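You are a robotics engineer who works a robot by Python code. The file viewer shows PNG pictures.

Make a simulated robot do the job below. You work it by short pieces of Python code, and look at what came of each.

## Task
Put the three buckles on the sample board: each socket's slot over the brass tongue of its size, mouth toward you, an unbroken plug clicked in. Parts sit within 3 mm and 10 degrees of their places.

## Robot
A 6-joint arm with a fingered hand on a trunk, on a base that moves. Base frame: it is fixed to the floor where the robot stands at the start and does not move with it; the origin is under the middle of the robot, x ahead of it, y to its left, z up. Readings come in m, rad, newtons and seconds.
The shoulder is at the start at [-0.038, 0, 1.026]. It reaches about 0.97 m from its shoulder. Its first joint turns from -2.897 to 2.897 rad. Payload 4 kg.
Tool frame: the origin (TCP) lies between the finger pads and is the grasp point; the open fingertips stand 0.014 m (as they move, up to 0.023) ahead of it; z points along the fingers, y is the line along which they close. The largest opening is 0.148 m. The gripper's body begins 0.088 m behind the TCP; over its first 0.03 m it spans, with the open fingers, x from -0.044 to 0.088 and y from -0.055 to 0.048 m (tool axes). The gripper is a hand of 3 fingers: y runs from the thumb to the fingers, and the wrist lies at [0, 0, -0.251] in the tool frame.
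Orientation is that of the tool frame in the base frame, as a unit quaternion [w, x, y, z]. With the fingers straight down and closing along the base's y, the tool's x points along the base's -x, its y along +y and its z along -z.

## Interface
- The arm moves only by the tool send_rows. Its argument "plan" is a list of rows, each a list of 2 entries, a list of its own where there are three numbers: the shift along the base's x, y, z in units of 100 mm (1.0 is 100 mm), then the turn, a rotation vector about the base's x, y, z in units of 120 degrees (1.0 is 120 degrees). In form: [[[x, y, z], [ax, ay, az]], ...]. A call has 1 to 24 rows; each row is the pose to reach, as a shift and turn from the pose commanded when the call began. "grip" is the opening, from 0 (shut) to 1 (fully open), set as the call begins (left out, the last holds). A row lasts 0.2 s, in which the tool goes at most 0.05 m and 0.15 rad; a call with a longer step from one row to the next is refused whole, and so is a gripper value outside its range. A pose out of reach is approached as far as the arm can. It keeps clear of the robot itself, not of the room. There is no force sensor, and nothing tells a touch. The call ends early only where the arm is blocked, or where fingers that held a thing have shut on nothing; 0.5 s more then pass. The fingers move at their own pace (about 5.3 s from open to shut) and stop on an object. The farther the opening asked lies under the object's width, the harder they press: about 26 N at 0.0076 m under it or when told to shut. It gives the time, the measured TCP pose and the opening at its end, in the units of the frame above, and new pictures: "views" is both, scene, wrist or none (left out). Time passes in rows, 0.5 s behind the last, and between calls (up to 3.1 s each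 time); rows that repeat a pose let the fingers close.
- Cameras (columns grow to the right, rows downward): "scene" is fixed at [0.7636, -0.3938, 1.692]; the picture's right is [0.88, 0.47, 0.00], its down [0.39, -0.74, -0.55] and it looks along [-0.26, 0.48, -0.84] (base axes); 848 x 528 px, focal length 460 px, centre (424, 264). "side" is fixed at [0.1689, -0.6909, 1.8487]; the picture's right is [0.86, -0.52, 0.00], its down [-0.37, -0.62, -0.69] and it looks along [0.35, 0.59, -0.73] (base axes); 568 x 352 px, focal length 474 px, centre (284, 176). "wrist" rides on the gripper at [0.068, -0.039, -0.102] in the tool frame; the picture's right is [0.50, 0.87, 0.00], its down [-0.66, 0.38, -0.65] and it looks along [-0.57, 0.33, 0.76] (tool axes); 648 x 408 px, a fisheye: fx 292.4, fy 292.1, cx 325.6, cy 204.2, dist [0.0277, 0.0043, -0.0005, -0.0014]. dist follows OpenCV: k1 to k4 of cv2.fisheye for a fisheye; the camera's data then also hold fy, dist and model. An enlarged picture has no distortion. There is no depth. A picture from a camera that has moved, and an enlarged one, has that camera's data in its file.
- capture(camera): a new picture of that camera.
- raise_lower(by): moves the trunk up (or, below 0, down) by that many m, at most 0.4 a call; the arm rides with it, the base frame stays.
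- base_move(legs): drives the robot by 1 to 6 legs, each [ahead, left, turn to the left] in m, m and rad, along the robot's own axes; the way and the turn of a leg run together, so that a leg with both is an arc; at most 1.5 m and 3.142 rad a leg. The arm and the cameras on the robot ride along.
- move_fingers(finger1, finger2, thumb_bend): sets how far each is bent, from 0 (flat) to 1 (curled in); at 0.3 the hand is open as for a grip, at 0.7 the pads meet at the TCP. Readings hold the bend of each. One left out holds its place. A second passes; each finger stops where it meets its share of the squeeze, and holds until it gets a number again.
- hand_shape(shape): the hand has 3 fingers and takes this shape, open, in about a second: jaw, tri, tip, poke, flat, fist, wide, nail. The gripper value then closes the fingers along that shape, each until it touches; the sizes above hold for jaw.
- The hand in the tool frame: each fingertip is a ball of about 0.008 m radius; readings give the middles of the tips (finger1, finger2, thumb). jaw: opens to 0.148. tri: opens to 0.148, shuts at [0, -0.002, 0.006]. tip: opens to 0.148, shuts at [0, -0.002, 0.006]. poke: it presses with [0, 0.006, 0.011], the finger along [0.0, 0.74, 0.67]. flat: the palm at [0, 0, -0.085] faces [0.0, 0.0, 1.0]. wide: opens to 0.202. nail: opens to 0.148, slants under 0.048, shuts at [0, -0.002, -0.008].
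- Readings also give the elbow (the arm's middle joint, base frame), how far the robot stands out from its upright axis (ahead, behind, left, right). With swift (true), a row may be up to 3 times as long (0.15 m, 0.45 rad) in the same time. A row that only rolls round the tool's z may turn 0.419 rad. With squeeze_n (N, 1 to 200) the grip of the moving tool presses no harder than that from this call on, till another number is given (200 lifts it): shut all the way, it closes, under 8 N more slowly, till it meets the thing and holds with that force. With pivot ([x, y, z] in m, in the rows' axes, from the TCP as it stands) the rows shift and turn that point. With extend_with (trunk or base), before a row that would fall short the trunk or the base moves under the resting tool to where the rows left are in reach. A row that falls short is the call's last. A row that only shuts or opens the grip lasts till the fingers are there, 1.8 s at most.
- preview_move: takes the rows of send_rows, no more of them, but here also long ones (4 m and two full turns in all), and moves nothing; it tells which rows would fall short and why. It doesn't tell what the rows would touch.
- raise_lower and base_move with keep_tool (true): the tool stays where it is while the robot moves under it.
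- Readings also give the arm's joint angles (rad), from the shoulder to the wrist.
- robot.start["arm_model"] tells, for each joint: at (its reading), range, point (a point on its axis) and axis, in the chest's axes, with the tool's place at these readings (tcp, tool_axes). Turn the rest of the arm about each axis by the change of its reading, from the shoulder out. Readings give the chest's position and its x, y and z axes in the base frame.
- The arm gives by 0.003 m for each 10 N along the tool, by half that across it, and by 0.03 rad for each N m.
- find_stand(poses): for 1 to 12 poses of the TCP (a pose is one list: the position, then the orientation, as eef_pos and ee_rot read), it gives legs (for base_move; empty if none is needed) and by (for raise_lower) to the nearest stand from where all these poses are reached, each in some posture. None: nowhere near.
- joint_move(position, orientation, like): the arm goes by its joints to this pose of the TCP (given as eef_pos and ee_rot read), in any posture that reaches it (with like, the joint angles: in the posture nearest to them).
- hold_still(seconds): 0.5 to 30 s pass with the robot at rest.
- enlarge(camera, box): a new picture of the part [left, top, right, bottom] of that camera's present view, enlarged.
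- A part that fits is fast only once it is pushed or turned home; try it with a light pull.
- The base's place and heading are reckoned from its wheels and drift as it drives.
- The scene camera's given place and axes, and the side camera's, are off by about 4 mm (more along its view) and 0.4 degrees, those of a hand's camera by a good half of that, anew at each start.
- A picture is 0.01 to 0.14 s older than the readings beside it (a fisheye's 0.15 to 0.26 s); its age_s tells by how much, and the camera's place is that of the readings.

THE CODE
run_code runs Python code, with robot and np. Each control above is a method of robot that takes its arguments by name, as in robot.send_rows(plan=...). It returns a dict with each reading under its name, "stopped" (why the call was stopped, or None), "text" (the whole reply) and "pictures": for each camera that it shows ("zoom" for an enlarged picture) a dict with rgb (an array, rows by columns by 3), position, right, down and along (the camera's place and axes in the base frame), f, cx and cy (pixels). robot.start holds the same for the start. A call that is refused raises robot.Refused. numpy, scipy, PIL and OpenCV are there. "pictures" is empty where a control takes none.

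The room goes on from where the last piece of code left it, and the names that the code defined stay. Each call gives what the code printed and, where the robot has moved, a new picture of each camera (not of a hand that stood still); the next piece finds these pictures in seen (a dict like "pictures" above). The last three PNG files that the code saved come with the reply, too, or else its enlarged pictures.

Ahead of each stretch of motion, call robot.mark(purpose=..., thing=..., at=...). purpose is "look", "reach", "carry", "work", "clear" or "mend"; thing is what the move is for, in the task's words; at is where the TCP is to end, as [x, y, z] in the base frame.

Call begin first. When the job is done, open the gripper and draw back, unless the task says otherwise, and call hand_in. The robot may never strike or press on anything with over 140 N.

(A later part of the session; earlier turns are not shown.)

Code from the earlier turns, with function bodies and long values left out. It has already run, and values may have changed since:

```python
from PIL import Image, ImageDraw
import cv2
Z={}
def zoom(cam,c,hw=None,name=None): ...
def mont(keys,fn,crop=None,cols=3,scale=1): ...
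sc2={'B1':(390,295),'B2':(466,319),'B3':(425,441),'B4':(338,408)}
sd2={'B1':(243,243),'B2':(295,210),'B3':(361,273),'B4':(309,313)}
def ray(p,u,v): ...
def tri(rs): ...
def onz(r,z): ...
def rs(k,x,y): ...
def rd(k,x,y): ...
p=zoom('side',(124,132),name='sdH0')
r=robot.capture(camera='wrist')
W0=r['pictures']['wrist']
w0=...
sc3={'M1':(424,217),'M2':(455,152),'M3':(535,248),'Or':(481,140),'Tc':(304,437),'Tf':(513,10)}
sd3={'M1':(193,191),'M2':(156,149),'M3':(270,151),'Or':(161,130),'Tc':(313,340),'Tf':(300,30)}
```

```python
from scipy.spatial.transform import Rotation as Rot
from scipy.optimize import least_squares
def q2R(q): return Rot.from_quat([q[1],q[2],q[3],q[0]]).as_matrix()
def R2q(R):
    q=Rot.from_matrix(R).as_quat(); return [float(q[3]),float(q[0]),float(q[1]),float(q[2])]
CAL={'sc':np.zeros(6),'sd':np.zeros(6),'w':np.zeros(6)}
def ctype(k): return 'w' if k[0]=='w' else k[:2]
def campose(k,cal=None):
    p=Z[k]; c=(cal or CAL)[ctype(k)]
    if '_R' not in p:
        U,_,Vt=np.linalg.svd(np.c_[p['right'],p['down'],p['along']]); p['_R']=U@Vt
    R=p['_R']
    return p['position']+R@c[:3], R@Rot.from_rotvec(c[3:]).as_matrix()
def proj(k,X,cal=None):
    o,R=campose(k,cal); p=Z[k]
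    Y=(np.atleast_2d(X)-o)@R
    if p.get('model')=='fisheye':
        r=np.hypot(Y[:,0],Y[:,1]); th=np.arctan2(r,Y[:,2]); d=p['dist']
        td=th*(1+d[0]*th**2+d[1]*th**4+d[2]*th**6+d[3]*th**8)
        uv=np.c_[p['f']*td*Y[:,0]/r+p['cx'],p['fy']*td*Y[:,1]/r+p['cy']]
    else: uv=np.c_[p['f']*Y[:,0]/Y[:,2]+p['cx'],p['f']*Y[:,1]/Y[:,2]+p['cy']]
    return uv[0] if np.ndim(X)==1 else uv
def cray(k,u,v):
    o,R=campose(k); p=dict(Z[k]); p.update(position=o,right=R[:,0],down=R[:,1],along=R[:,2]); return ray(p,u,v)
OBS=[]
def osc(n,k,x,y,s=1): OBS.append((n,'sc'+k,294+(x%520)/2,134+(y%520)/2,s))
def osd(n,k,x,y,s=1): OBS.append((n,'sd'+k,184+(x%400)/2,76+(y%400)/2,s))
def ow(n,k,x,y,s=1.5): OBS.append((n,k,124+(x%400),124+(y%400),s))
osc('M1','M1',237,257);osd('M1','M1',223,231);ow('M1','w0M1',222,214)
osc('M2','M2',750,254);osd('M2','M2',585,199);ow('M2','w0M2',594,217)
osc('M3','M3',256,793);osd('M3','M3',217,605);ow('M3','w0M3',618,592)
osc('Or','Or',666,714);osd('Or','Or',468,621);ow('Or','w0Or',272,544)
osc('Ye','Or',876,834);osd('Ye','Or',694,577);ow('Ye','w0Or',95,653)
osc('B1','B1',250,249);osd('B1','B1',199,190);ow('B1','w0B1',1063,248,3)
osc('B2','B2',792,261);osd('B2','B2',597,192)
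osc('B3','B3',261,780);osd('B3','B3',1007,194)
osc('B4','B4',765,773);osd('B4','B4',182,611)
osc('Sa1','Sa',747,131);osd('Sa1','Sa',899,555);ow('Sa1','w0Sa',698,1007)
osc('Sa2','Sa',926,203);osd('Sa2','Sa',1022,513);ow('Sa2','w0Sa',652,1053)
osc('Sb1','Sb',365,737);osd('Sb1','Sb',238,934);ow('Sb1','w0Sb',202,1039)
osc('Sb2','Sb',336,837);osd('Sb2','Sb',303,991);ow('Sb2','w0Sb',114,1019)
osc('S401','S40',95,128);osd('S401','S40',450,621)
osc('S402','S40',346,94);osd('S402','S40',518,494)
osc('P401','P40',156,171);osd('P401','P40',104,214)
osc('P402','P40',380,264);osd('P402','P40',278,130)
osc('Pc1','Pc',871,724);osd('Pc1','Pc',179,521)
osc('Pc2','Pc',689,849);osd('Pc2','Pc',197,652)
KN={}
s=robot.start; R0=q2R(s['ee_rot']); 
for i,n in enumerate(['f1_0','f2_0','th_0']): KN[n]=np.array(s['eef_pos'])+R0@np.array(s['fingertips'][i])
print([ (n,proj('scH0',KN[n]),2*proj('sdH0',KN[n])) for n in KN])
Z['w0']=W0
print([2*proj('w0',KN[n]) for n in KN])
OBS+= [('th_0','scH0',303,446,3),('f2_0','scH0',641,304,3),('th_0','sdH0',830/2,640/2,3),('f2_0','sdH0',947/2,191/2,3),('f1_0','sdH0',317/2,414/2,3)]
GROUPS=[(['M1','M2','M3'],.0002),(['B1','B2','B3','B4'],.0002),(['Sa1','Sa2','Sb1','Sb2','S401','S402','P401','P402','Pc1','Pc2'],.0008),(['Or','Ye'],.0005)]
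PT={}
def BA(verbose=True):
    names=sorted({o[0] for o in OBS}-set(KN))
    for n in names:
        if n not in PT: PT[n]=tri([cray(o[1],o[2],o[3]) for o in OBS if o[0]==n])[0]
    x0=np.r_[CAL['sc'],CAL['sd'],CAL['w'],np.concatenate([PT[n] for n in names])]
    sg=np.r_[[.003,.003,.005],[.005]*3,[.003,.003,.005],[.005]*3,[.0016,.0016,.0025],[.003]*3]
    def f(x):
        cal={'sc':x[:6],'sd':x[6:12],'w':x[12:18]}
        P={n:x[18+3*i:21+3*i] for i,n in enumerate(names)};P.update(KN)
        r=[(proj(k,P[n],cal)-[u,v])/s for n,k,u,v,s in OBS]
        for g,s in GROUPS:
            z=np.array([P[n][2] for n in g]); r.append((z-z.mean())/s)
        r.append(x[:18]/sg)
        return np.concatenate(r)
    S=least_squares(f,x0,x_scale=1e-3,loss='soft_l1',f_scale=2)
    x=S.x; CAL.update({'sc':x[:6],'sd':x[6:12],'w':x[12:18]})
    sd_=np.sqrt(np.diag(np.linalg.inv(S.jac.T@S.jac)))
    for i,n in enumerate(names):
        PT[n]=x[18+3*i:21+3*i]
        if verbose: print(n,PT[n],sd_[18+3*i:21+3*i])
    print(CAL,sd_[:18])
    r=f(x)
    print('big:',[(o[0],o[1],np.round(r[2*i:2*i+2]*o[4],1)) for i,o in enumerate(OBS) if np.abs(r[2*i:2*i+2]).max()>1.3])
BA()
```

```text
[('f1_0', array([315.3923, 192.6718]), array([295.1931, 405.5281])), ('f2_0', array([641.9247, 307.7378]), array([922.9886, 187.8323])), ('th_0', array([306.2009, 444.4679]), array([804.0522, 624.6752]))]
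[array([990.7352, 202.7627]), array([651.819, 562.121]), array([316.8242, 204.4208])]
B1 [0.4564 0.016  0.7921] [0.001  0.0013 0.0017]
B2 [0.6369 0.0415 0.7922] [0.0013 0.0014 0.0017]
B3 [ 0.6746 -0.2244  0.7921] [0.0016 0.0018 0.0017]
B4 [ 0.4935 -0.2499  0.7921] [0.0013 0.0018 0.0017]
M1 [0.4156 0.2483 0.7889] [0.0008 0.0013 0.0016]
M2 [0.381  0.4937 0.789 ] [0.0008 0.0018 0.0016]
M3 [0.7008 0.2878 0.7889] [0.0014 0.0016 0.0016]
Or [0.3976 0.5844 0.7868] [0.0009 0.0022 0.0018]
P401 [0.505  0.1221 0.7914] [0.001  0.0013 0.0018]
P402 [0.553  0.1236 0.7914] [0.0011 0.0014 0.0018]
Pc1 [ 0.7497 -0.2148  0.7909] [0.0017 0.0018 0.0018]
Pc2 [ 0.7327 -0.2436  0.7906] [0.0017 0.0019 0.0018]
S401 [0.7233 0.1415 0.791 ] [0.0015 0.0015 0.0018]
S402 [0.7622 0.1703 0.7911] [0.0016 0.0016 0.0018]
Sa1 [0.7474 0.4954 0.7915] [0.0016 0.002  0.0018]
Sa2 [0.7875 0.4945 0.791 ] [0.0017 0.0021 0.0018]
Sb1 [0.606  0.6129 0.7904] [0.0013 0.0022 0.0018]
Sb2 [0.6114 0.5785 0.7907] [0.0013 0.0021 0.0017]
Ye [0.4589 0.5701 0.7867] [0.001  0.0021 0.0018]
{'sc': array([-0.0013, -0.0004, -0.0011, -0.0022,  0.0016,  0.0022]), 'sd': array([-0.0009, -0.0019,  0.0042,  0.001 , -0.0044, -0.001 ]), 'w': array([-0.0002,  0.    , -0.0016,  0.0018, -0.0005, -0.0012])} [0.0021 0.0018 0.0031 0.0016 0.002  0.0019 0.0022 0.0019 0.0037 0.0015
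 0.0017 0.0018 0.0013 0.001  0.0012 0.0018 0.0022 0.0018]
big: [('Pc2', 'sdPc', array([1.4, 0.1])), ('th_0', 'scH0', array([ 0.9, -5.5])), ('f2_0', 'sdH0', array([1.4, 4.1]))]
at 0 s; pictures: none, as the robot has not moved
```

```python
def ortho(k,c,yaw,z,half=(0.04,0.04),res=0.00015,gam=0.6,grid=True):
    nx,ny=int(2*half[0]/res),int(2*half[1]/res)
    a=(np.arange(nx)+.5)*res-half[0]; b=half[1]-(np.arange(ny)+.5)*res
    A,B=np.meshgrid(a,b); cs,sn=np.cos(yaw),np.sin(yaw)
    X=np.c_[(c[0]+A*cs-B*sn).ravel(),(c[1]+A*sn+B*cs).ravel(),np.full(A.size,z)]
    uv=proj(k,X)-0.5
    im=cv2.remap(Z[k]['rgb'],uv[:,0].reshape(A.shape).astype(np.float32),uv[:,1].reshape(A.shape).astype(np.float32),cv2.INTER_CUBIC)
    im=np.clip((im/255.)**gam*255,0,255).astype(np.uint8)
    if grid:
        ov=im.copy()
        for m in range(-100,101,5):
            x=int((m/1000+half[0])/res); y=int((half[1]-m/1000)/res)
            col=(255,0,0) if m==0 else (255,255,0)
            cv2.line(ov,(x,0),(x,ny),col,1);cv2.line(ov,(0,y),(nx,y),col,1)
        im=cv2.addWeighted(ov,.25,im,.75,0)
        for m in range(-100,101,10):
            x=int((m/1000+half[0])/res); y=int((half[1]-m/1000)/res)
            cv2.putText(im,str(m),(x-8,ny-4),0,.4,(0,0,160),1);cv2.putText(im,str(m),(2,y+4),0,.4,(0,0,160),1)
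    cv2.putText(im,k,(35,18),0,.6,(200,0,0),2)
    return im
def tile(ims,fn,cols=2):
    ims=list(ims)
    while len(ims)%cols: ims.append(np.zeros_like(ims[0]))
    Image.fromarray(np.vstack([np.hstack(ims[i:i+cols]) for i in range(0,len(ims),cols)])).save(fn)
def psc(k,x,y,z): return onz(cray('sc'+k,294+(x%520)/2,134+(y%520)/2),z)
def psd(k,x,y,z): return onz(cray('sd'+k,184+(x%400)/2,76+(y%400)/2),z)
zt=0.791
def frame(a,b):  # a=left, b=right looking along +x of part
    d=a-b; return (a+b)[:2]/2, np.arctan2(d[1],d[0])-np.pi/2, np.linalg.norm(d[:2])
PO={}
PO['S40']=frame(PT['S402'],PT['S401']);PO['Sa']=frame(PT['Sa2'],PT['Sa1']);PO['Sb']=frame(PT['Sb2'],PT['Sb1'])
PO['P40']=frame(PT['P402'],PT['P401']);PO['Pc']=frame(PT['Pc1'],PT['Pc2'])
PO['Pa']=frame(psc('Pa',174,815,zt),psc('Pa',360,765,zt));PO['Pb']=frame(psc('Pb',735,166,zt),psc('Pb',800,330,zt))
for k,v in PO.items(): print(k,v[0],np.degrees(v[1]),v[2])
def dirv(y): return np.array([np.cos(y),np.sin(y)])
tile([ortho(c+k,PO[k][0]+0.03*dirv(PO[k][1]),PO[k][1],zt,(.04,.03),.000125) for k in ['S40','Sa','Sb'] for c in ['sc','sd']],'a.png')
tile([ortho(c+k,PO[k][0]+0.01*dirv(PO[k][1]),PO[k][1],zt,(.04,.03),.000125) for k in ['P40','Pa','Pc'] for c in ['sc','sd']],'b.png')
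for k,a,b in [('T25',(761,846),(637,1038)),('T25',(780,852),(647,1030)),('T25',(774,816),(640,1001)),('T25',(816,707),(577,943)),('T32',(231,350),(646,653)),('T32',(250,357),(657,645)),('T32',(244,323),(649,616)),('T32',(303,167),(561,534)),('T40',(734,387),(1061,1071)),('T40',(755,394),(1071,1063)),('T40',(747,363),(1065,1035)),('T40',(828,146),(943,920))]:
    print(k,*tri([cray('sc'+k,294+(a[0]%520)/2,134+(a[1]%520)/2),cray('sd'+k,184+(b[0]%400)/2,76+(b[1]%400)/2)]))
```

```text
S40 [0.7427 0.1559] -53.493397841434366 0.048430451736309395
Sa [0.7675 0.495 ] -91.17661329831259 0.04018571065922919
Sb [0.6087 0.5957] -171.08471785326512 0.03481841978267352
P40 [0.529  0.1229] -88.1975519771866 0.048006880492553375
Pc [ 0.7412 -0.2292] -30.68780956455151 0.0334611193300788
Pa [0.768  0.3161] -224.8039908240192 0.04107092645448185
Pb [0.6011 0.2011] 42.59976293624428 0.04025106897915864
T25 [ 0.6047 -0.023   0.7941] [np.float64(2.1538750567383025e-05), np.float64(2.1538750567314053e-05)]
T25 [ 0.608  -0.0222  0.7937] [np.float64(0.00011840250137320918), np.float64(0.00011840250137321169)]
T25 [ 0.6061 -0.0216  0.8054] [np.float64(5.373204251773998e-05), np.float64(5.373204251777637e-05)]
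T25 [0.603  0.0011 0.804 ] [np.float64(0.00024314505064355156), np.float64(0.00024314505064328506)]
T32 [ 0.6166 -0.1085  0.7943] [np.float64(9.718200168092494e-05), np.float64(9.71820016809916e-05)]
T32 [ 0.62   -0.1079  0.7941] [np.float64(2.9582719288470425e-05), np.float64(2.9582719288322906e-05)]
T32 [ 0.618  -0.1067  0.805 ] [np.float64(1.5623657343243097e-05), np.float64(1.5623657343186972e-05)]
T32 [ 0.614  -0.0773  0.8037] [np.float64(0.0002179308753519415), np.float64(0.00021793087535223367)]
T40 [ 0.6296 -0.2007  0.7948] [np.float64(0.00020092236048224017), np.float64(0.00020092236048226012)]
T40 [ 0.633  -0.1999  0.7939] [np.float64(0.00014740119621628413), np.float64(0.00014740119621610182)]
T40 [ 0.6311 -0.1986  0.8047] [np.float64(0.00019155973312053395), np.float64(0.00019155973312062738)]
T40 [ 0.6258 -0.1617  0.8038] [np.float64(1.9818976232188684e-05), np.float64(1.9818976232229558e-05)]
at 0 s; pictures: a.png, b.png
```

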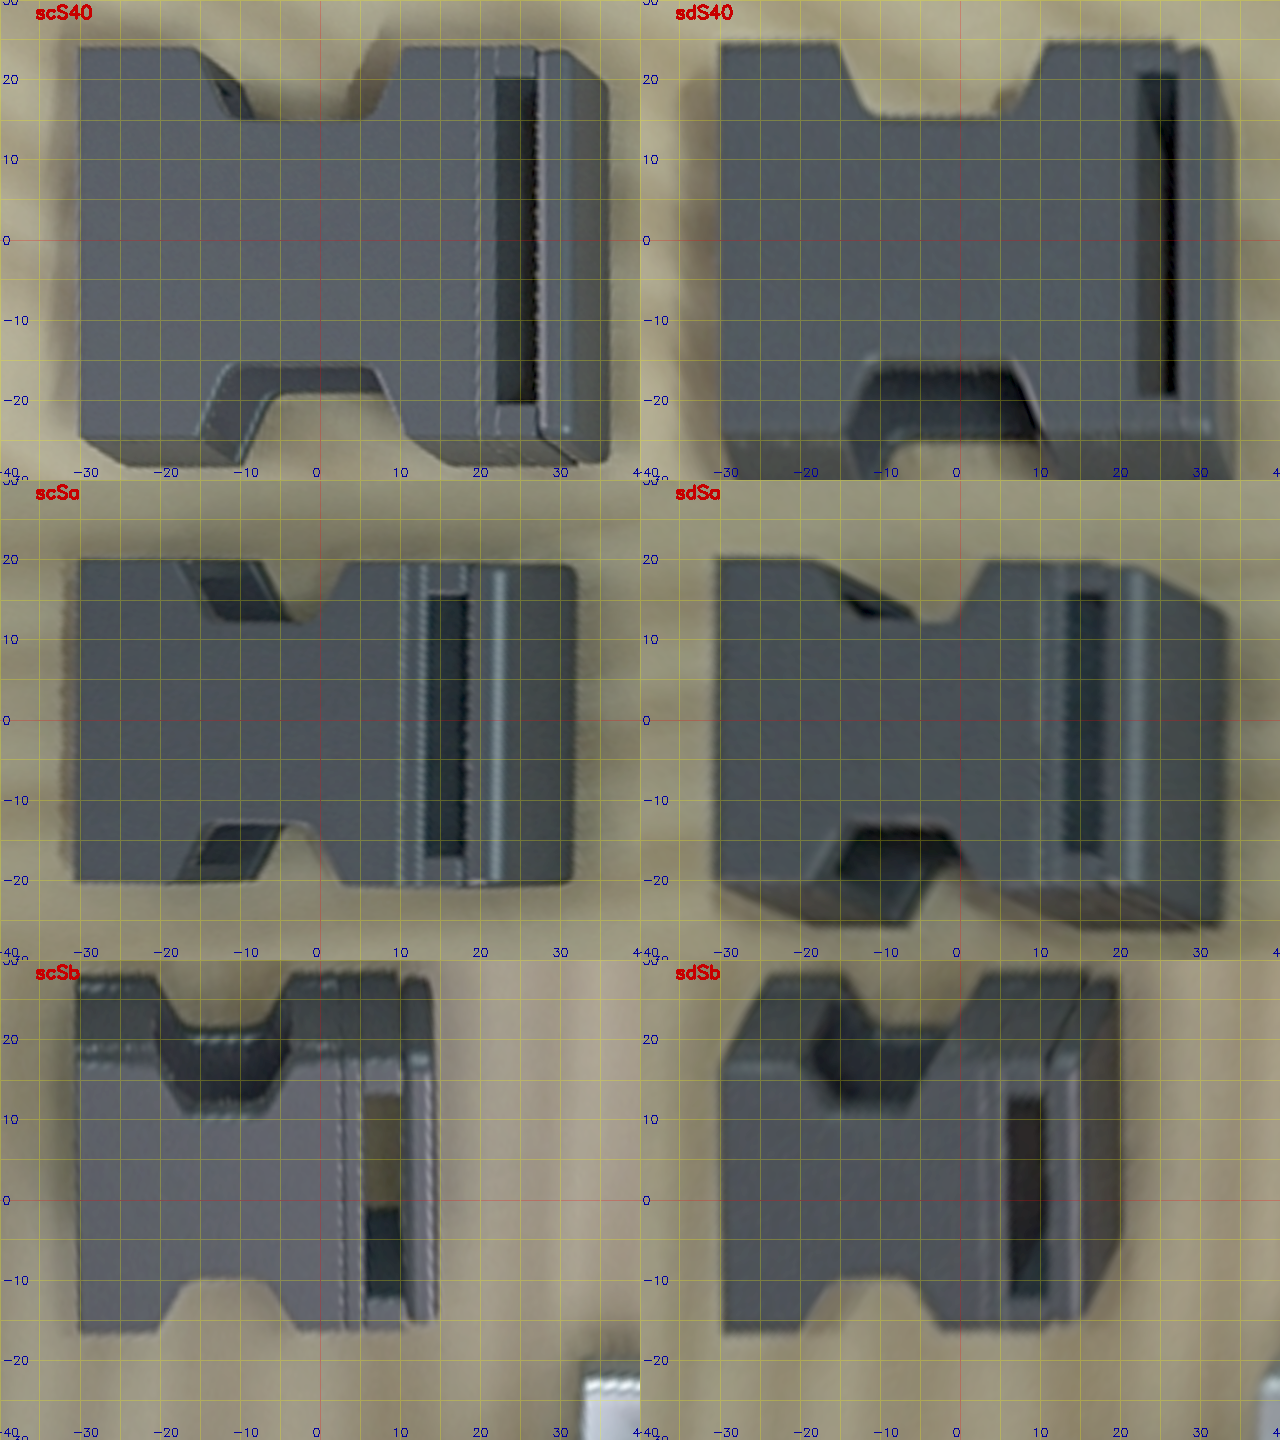

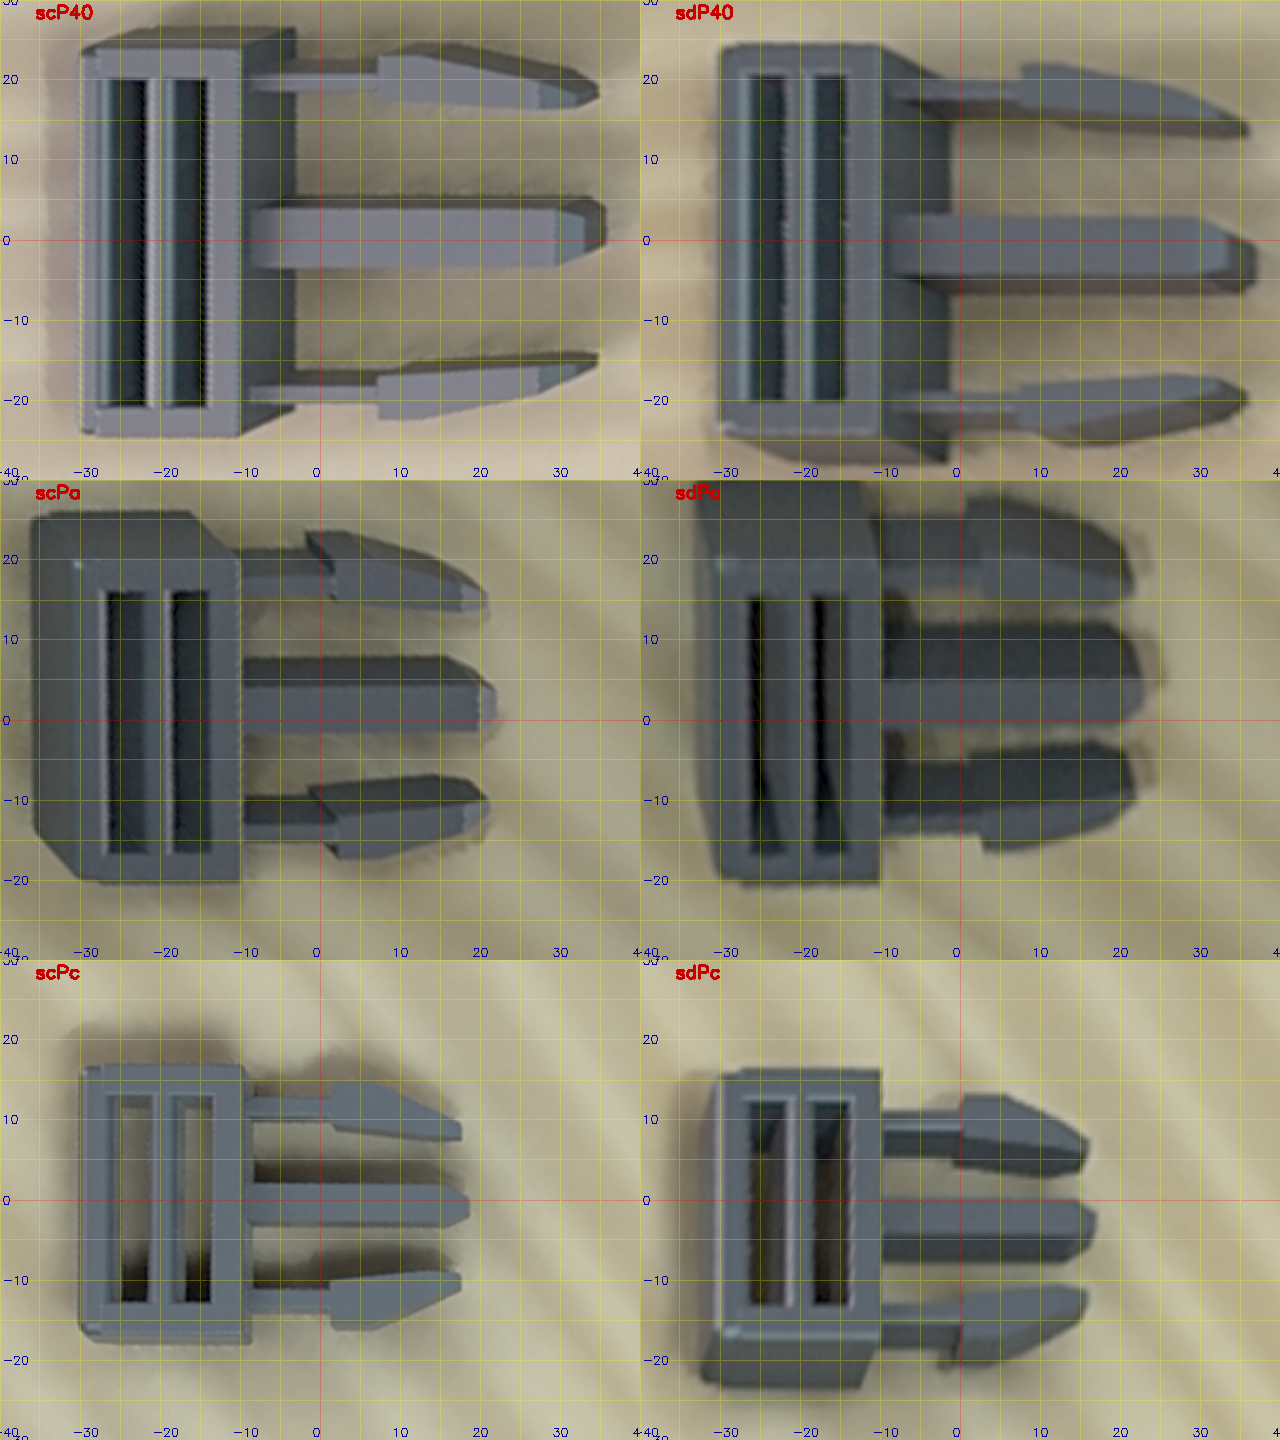

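```python
Z['sc0']=robot.start['pictures']['scene'];Z['sd0']=robot.start['pictures']['side']
for uv in [(304,437),(513,5),(603,527),(680,30)]: print(onz(cray('sc0',*uv),0.78))
def Rdown(head,lean=0.):
    # tool y points along heading; lean>0 leans the wrist toward the thumb side
    y=np.array([np.cos(head),np.sin(head),0]); z=np.array([0,0,-1.]); x=np.cross(y,z)
    z2=z*np.cos(lean)+y*np.sin(lean); y2=np.cross(z2,x)
    return np.c_[x,y2,z2]
D=np.radians
poses={}
for k in ['S40','Sa','Sb']: poses[k]=list(PO[k][0]+0.01*dirv(PO[k][1]))+[0.80]+R2q(Rdown(PO[k][1],D(4)))
for k in ['P40','Pa','Pc']: poses[k]=list(PO[k][0]-0.026*dirv(PO[k][1]))+[0.803]+R2q(Rdown(PO[k][1]))
poses['T40']=[0.585,-0.186,0.815]+R2q(Rdown(D(8),D(4)))
poses['T25']=[0.50,-0.025,0.815]+R2q(Rdown(D(8)))
poses={k:[float(a) for a in v] for k,v in poses.items()}
print(robot.find_stand(poses=list(poses.values()))['text'])
for k in poses: print(k,robot.find_stand(poses=[poses[k]])['text'])
p=robot.enlarge(camera='scene',box=[90,130,450,400])['pictures']['zoom'];Z['scbody']=p;Image.fromarray(p['rgb']).save('a.png')
p=robot.enlarge(camera='side',box=[0,150,330,352])['pictures']['zoom'];Z['sdbody']=p;Image.fromarray(p['rgb']).resize((1136,704),Image.BICUBIC).save('b.png')
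```

```text
[ 0.4663 -0.3238  0.78  ]
[0.2349 1.31   0.78  ]
[ 1.0111 -0.2031  0.78  ]
[0.8211 1.4321 0.78  ]
legs: [[0.3, 0.225, 0.0]]
by: 0.0
S40 legs: [[0.225, 0.0, 0.0]]
by: 0.0
Sa legs: [[0.3, 0.225, 0.0]]
by: 0.0
Sb legs: [[0.225, 0.225, 0.0]]
by: 0.0
P40 legs: []
by: 0.1
Pa legs: [[0.3, 0.075, 0.0]]
by: 0.0
Pc legs: [[0.225, 0.0, 0.0]]
by: 0.0
T40 legs: [[0.075, 0.0, 0.0]]
by: 0.0
T25 legs: []
by: 0.0
at 0 s; pictures: scene, wrist, side, a.png, b.png
```

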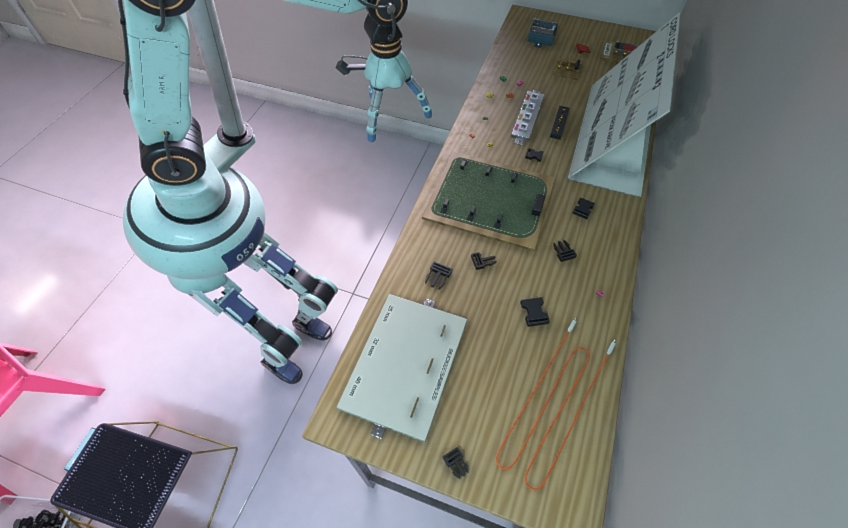

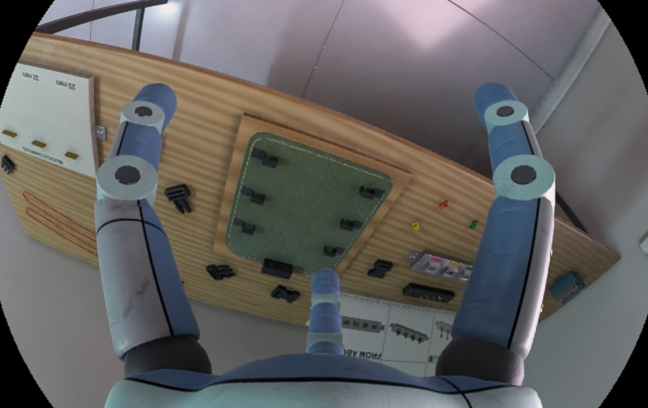

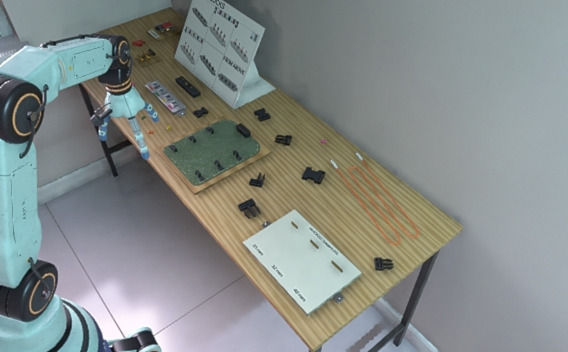

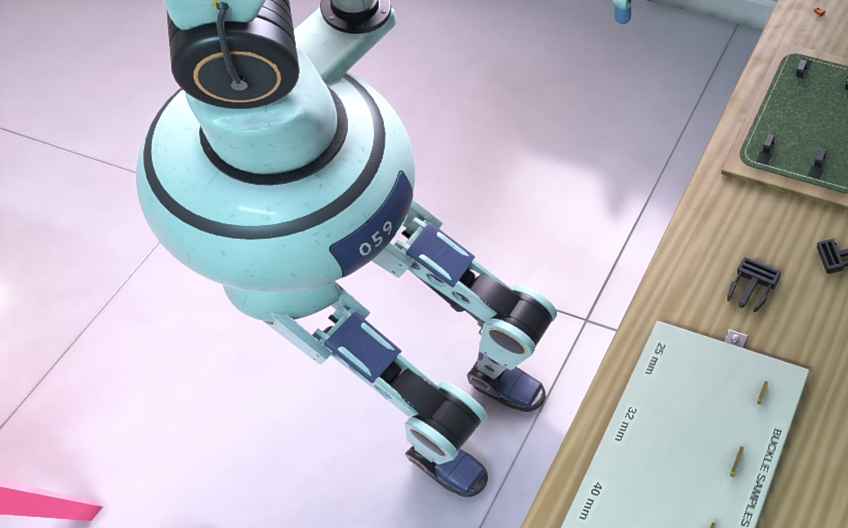

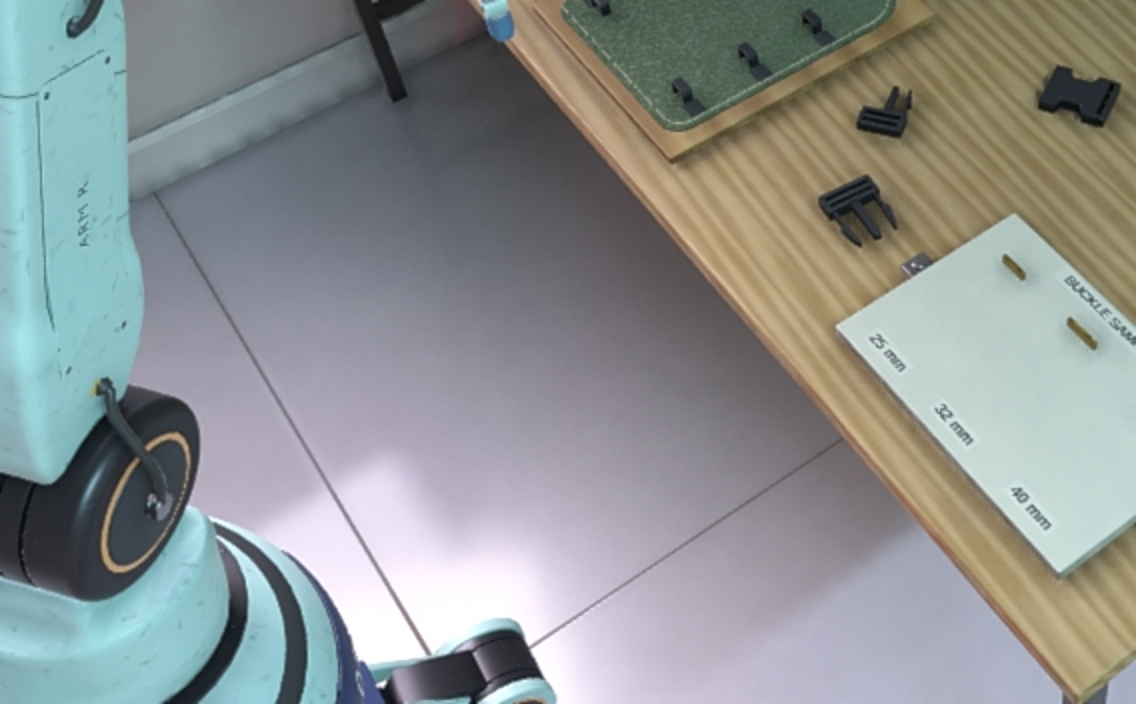

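```python
AM=robot.start['arm_model']
cp=np.array(s['chest position']);CA=np.array(s['chest axes']).T
for zc in np.arange(-0.2,-0.45,-0.03):
    X=cp+CA@[0.03,0,zc]; d=(X-Z['sc0']['position']); 
    a=cray('sc0',124,215)[1];b=cray('sc0',266,215)[1]
    print(zc,X,proj('sc0',X),np.linalg.norm(d)*np.sin(np.arccos(a@b)/2))
def fk(q):
    R=np.eye(3);t=np.zeros(3)
    for i in range(7):
        ax=np.array(AM['axis'][i])
        if np.linalg.norm(ax)<.5: continue
        Ri=Rot.from_rotvec(ax/np.linalg.norm(ax)*(q[i]-AM['at'][i])).as_matrix();p=np.array(AM['point'][i])
        t=R@(p-Ri@p)+t;R=R@Ri
    return R@np.array(AM['tcp'])+t,R@np.array(AM['tool_axes']).T
print(cp+CA@fk(AM['at'])[0],CA@fk(AM['at'])[1])
idx=[0,1,3,4,5,6]
def ik(P,R,cp,CA,q0=None):
    q=np.array(AM['at'] if q0 is None else q0,float)
    lo=np.array(AM['range'])[idx,0];hi=np.array(AM['range'])[idx,1];lo[-1]=-7;hi[-1]=7
    def f(x):
        q[idx]=x;p,r=fk(q);return np.r_[cp+CA@p-P,.3*Rot.from_matrix(CA@r@R.T).as_rotvec()]
    S=least_squares(f,q[idx],bounds=(lo,hi));f(S.x)
    q[-1]=(q[-1]+np.pi)%(2*np.pi)-np.pi
    return q,np.linalg.norm(S.fun)
for b in [(0.24,0.15,0.14),(0.25,0.15,0),(0.22,0.15,0.14)]:
    Rb=Rot.from_rotvec([0,0,b[2]]).as_matrix(); c2=Rb@cp+[b[0],b[1],0];A2=Rb@CA
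    print(b)
    for k,v in poses.items():
        R=q2R(v[3:]);q,e=ik(np.array(v[:3]),R,c2,A2)
        print('  ',k,q,round(e,4),round(np.linalg.norm(np.array(v[:3])-.251*R[:,2]-c2-A2@[.03,0,0]),3))
for e in [.035,.2,.3,.5,.7]:
    q=np.array(AM['at']);q[3]=e;p,R=fk(q);print(e,np.linalg.norm(p-.251*R[:,2]-[.03,0,0]))
```

```text
-0.2 [-0.0756 -0.0007  0.8295] [197.6882 203.0096] 0.15554937852176223
-0.23 [-0.0812 -0.0007  0.8   ] [200.8387 209.9164] 0.15848904720444568
-0.26 [-0.0868 -0.0007  0.7706] [203.8498 216.5175] 0.16145935293663993
-0.29000000000000004 [-0.0924 -0.0007  0.7411] [206.7303 222.8325] 0.16445863570923488
-0.32 [-0.098  -0.0007  0.7116] [209.4887 228.8798] 0.1674853387901344
-0.35 [-0.1036 -0.0007  0.6822] [212.1326 234.676 ] 0.1705380022212888
-0.38 [-0.1092 -0.0007  0.6527] [214.669  240.2364] 0.17361525663169525
-0.41000000000000003 [-0.1149 -0.0007  0.6232] [217.1042 245.5751] 0.17671581737532563
-0.44 [-0.1205 -0.0007  0.5937] [219.4442 250.7052] 0.1798384789961491
[0.3082 0.3068 1.0245] [[-1.0001  0.0002  0.0001]
 [ 0.0002  1.     -0.0001]
 [-0.0001 -0.     -1.0001]]
(0.24, 0.15, 0.14)
   S40 [ 0.1095  0.5374  0.      1.683  -0.0576  0.6953  1.0099] 0.0 0.537
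   Sa [-0.4346  0.8893  0.      0.9895 -0.1508  1.1351  2.2274] 0.0 0.67
   Sb [-0.7039  0.7517  0.      1.3287 -0.0934  0.9735 -2.4041] 0.0 0.614
   P40 [0.1294 0.1729 0.     2.4178 0.0679 0.3651 1.4887] 0.0 0.327
   Pa [-0.1204  0.6804  0.      1.3759 -0.0286  0.8986 -2.0835] 0.0 0.605
   Pc [ 0.7631  0.7957  0.      1.2411  0.157   0.9738 -0.1675] 0.0 0.63
   T40 [ 0.8985  0.4961  0.      1.8464  0.3302  0.6629 -1.1456] 0.0 0.496
   T25 [ 0.6786  0.2032  0.      2.363   0.2773  0.443  -0.9214] 0.0 0.345
(0.25, 0.15, 0)
   S40 [-0.0245  0.5172  0.      1.7224 -0.0985  0.676   1.0332] 0.0 0.527
   Sa [-0.5778  0.8653  0.      1.0654 -0.1799  1.0986  2.2486] 0.0 0.659
   Sb [-0.8506  0.7451  0.      1.3816 -0.1189  0.9475 -2.3795] 0.0 0.604
   P40 [0.0015 0.157  0.     2.4473 0.0012 0.3491 1.5367] 0.0 0.318
   Pa [-0.2593  0.6598  0.      1.428  -0.0625  0.8727 -2.0645] 0.0 0.594
   Pc [ 0.6377  0.7681  0.      1.2671  0.1365  0.9589 -0.1724] 0.0 0.626
   T40 [ 0.7787  0.4732  0.      1.8591  0.3098  0.6543 -1.1514] 0.0 0.492
   T25 [ 0.5638  0.182   0.      2.3803  0.2417  0.4307 -0.9159] 0.0 0.339
(0.22, 0.15, 0.14)
   S40 [ 0.1107  0.5782  0.      1.5986 -0.0544  0.7386  1.0048] 0.0 0.557
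   Sa [-0.4187  0.9534  0.      0.8547 -0.1443  1.2029  2.1996] 0.0 0.687
   Sb [-0.6801  0.7844  0.      1.2553 -0.0885  1.012  -2.4335] 0.0 0.628
   P40 [0.1301 0.2033 0.     2.3553 0.0631 0.397  1.4932] 0.0 0.347
   Pa [-0.112   0.7295  0.      1.2747 -0.0256  0.9505 -2.0947] 0.0 0.624
   Pc [ 0.7452  0.8405  0.      1.1442  0.1491  1.0227 -0.1389] 0.0 0.647
   T40 [ 0.8716  0.5209  0.      1.789   0.3126  0.6877 -1.0994] 0.0 0.51
   T25 [ 0.6499  0.2287  0.      2.3077  0.2537  0.4677 -0.8685] 0.0 0.362
0.035 0.7210905819671882
0.2 0.7238952709220258
0.3 0.7232021533191741
0.5 0.7164079011814977
0.7 0.7024673458104469
at 0 s; pictures: none, as the robot has not moved
```

```python
p=robot.enlarge(camera='scene',box=[490,0,710,230])['pictures']['zoom'];Z['scsign']=p;Image.fromarray(p['rgb']).save('a.png')
p=robot.enlarge(camera='side',box=[140,0,300,130])['pictures']['zoom'];Z['sdsign']=p;Image.fromarray(p['rgb']).resize((1136,704),Image.BICUBIC).save('b.png')
BY=D(8.03)
TG={'25':np.array([0.6046,-0.0108]),'32':np.array([0.6161,-0.0928]),'40':np.array([0.6286,-0.181])}
tile([ortho(c+'T'+k,TG[k],BY,0.805,(.015,.025),.0001,gam=1) for c in ['sc','sd'] for k in TG],'c.png',3)
```

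```text
at 0 s; pictures: a.png, b.png, c.png
```

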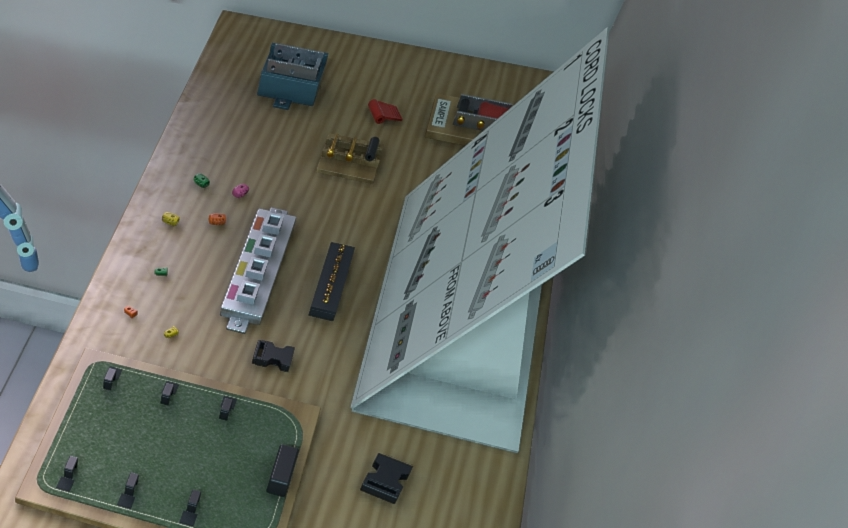

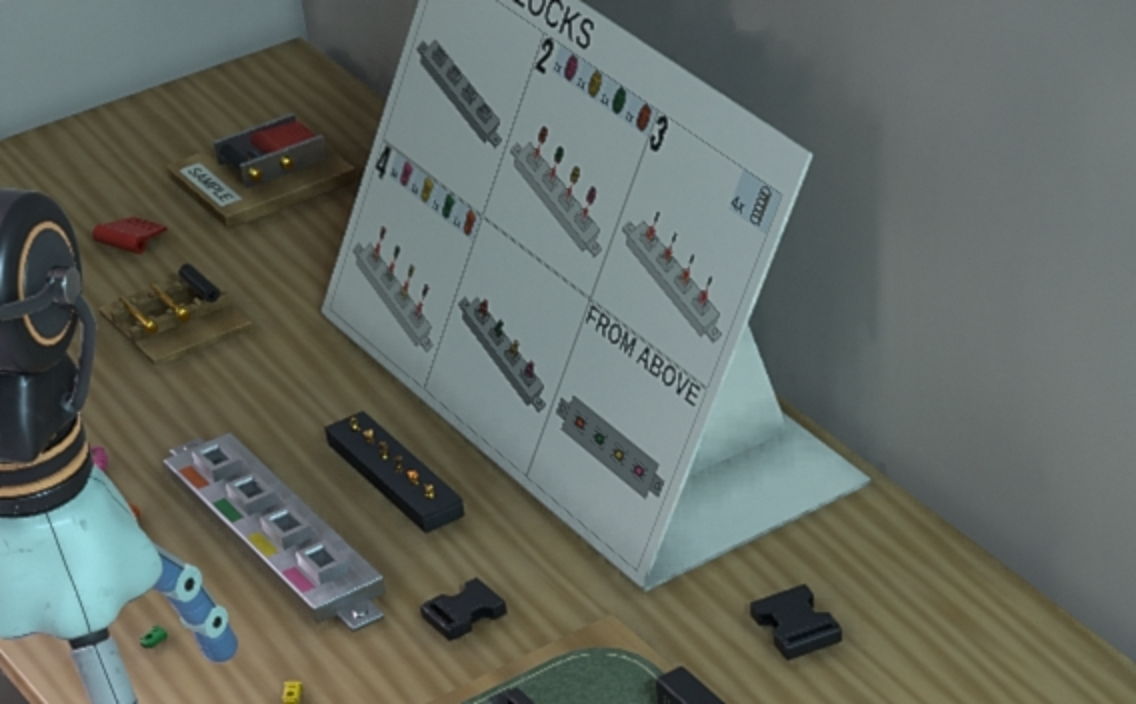

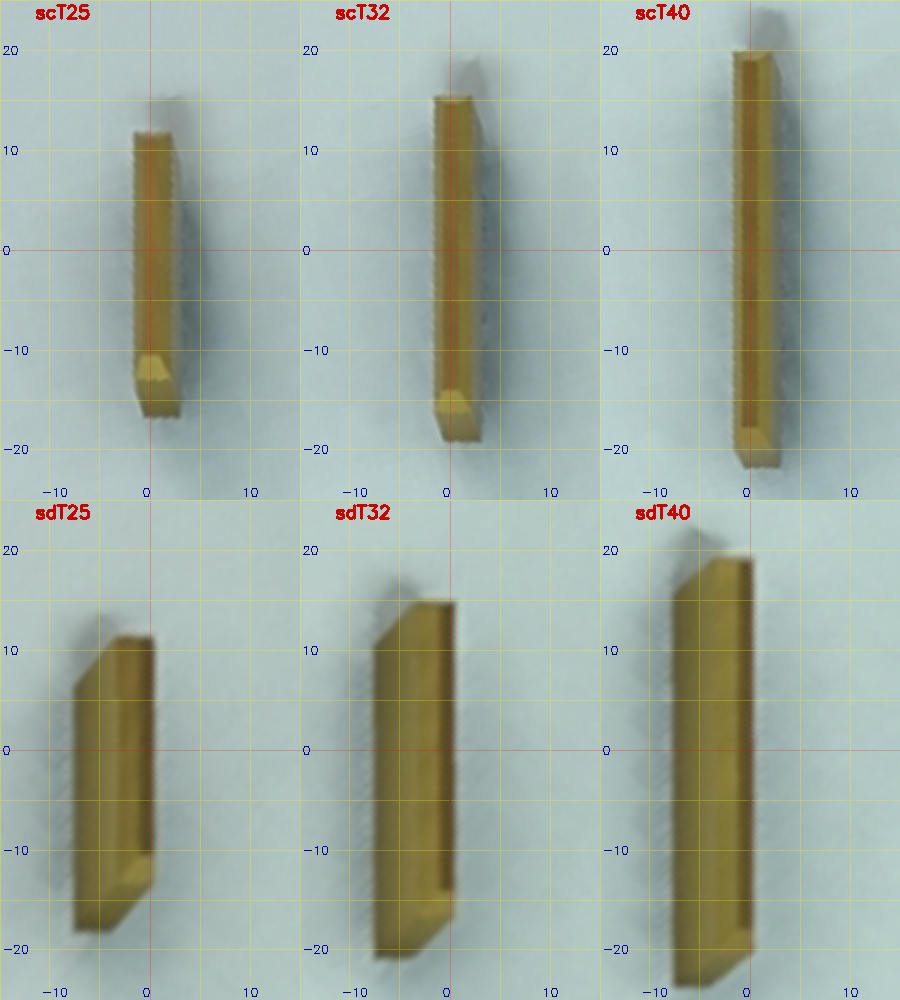

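```python
for a,b in [((353,410),(646,587)),((584,257),(811,154)),((519,449),(869,479)),((606,29),None),((405,196),(323,312))]:
    if b: print(tri([cray('scsign',*a),cray('sdsign',b[0]/2,b[1]/2)]))
robot.mark(purpose='reach',thing='25 mm socket',at=[0.557,0.467,1.024])
S=robot.base_move(legs=[[0.25,0.16,0.0]])
print(S['text'])
```

```text
(array([0.7005, 0.5545, 0.783 ]), [np.float64(0.0002551853565031478), np.float64(0.0002551853565033207)])
(array([0.8482, 0.5782, 1.0406]), [np.float64(0.0011991408434258676), np.float64(0.0011991408434262225)])
(array([0.887 , 0.584 , 0.7824]), [np.float64(0.0009157359137530584), np.float64(0.0009157359137529541)])
(array([0.6379, 0.9633, 0.7894]), [np.float64(0.0005708341596663521), np.float64(0.0005708341596661191)])
t: 2.4
eef_pos: [0.5602, 0.4645, 1.0248]
ee_rot: [0.0, 0.003, 1.0, 0.001]
width: 0.1479
shape: jaw
bend: [0.3, 0.3, 0.3]
fingertips: [[0.0714, 0.0411, 0.0056], [-0.0709, 0.0412, 0.0058], [0.0002, -0.0811, 0.0056]]
joint angles: [-0.808, 0.119, 0.0, 1.728, -0.148, 1.168, -0.714]
elbow: [0.3364, 0.2151, 1.3762]
trunk travel left (down, up): [-0.177, 0.14]
robot x, y, heading: [0.2485, 0.1589, -0.006]
stands out: [0.391, 0.313, 0.363, 0.26]
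chest position: [0.183, 0.1602, 1.0329]
chest axes: [[0.9823, -0.0049, -0.1872], [0.0049, 1.0, -0.0001], [0.1872, -0.0008, 0.9823]]
at 2 s; pictures: scene, wrist, side
```

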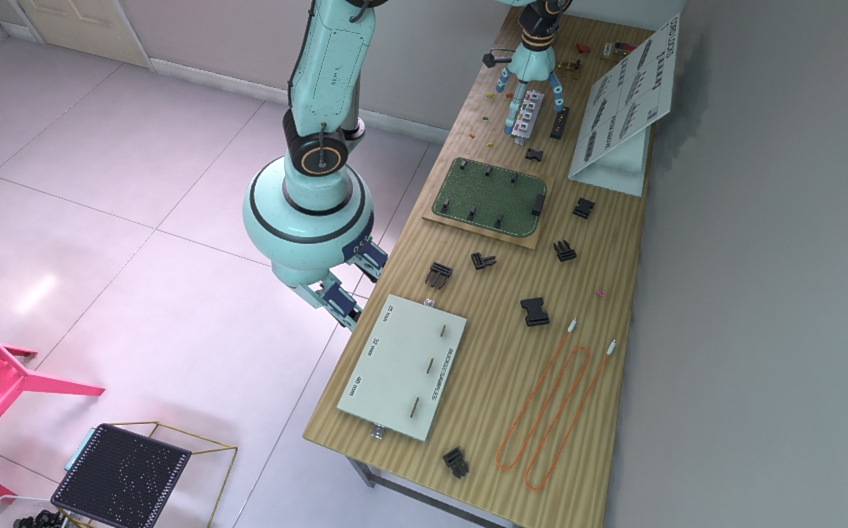

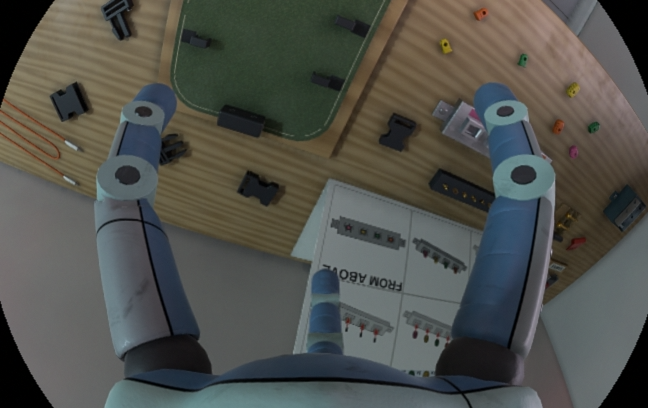

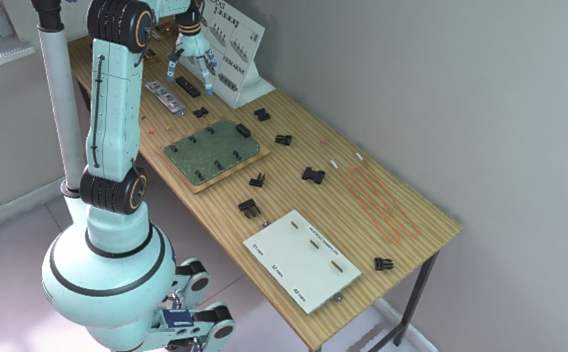

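```python
def wcap(name):
    Z[name]=robot.capture(camera='wrist')['pictures']['wrist']; return name
def zat(cam,X,name,hw=None):
    base={'scene':'sc0','side':'sd0'}.get(cam)
    if cam=='wrist':
        uv=proj(WCUR,np.array(X)); hw=hw or (108,108)
        uv=np.clip(uv,[hw[0]/2,hw[1]/2],[648-hw[0]/2,408-hw[1]/2])
    else:
        uv=proj(base,np.array(X))
    zoom(cam,uv,hw=hw,name=name); return name
WCUR=wcap('w1')
def patches(items,fn,half=30,sc_=5,cols=4):
    ims=[];info=[]
    for n,k,X in items:
        uv=proj(k,X);c=np.round(uv).astype(int)
        im=cv2.getRectSubPix(Z[k]['rgb'],(2*half,2*half),(float(c[0]-.5),float(c[1]-.5)))
        im=np.clip((im/255.)**0.65*255,0,255).astype(np.uint8)
        im=cv2.resize(im,None,fx=sc_,fy=sc_,interpolation=cv2.INTER_CUBIC)
        m=((uv-c+half)*sc_).astype(int);cv2.circle(im,tuple(int(a) for a in m),2,(255,0,0),-1)
        cv2.putText(im,n+' '+k,(3,14),0,.45,(255,255,0),1);ims.append(im);info.append((n,k,c-half))
    tile(ims,fn,cols)
    def add(x,y,s=1.):
        T=2*half*sc_;n,k,o=info[int(y//T)*cols+int(x//T)]
        OBS.append((n,k,o[0]+(x%T)/sc_,o[1]+(y%T)/sc_,s))
    return add
PT['M4']=PT['M2']+PT['M3']-PT['M1']
items=[]
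for k,ns in [('Sb',['Sb1','Sb2']),('Sa',['Sa1','Sa2']),('S40',['S401','S402']),('Or',['Or','Ye']),('M4',['M4'])]:
    zat('wrist',np.mean([PT[n] for n in ns],0),'w1'+k)
    items+=[(n,'w1'+k,PT[n]) for n in ns]
zat('scene',PT['M4'],'scM4');zat('side',PT['M4'],'sdM4')
items+=[('M4','scM4',PT['M4']),('M4','sdM4',PT['M4']),('Sb2','scSb',PT['Sb2']),('Sb2','sdSb',PT['Sb2']),('Sb1','scSb',PT['Sb1']),('Sb1','sdSb',PT['Sb1']),('Sb1','w0Sb',PT['Sb1'])]
add=patches(items,'a.png')
def tips(S): return np.array(S['eef_pos'])+np.array(S['fingertips'])@q2R(S['ee_rot']).T
T1=tips(S)
zat('scene',T1.mean(0),'scH1');zat('side',T1.mean(0),'sdH1')
def drawtips(k,T,sc_=1,r=.0085):
    im=cv2.resize(Z[k]['rgb'],None,fx=sc_,fy=sc_,interpolation=cv2.INTER_CUBIC);o,R=campose(k)
    for X in T:
        d=(X-o)/np.linalg.norm(X-o);a=np.cross(d,[0,0,1]);a/=np.linalg.norm(a);b=np.cross(d,a)
        t=np.linspace(0,2*np.pi,25)[:,None]
        for u in proj(k,X+r*(a*np.cos(t)+b*np.sin(t))): cv2.circle(im,(int(u[0]*sc_),int(u[1]*sc_)),1,(255,0,0),-1)
    return im
Image.fromarray(drawtips('scH1',T1,1.5)).save('b.png');Image.fromarray(drawtips('sdH1',T1,2)).save('c.png')
print(S['ee_rot'],S['eef_pos'],Z['w1']['position'])
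```

```text
[0.0, 0.003, 1.0, 0.001] [0.5602, 0.4645, 1.0248] [0.492  0.4261 1.1262]
at 2 s; pictures: a.png, b.png, c.png
```

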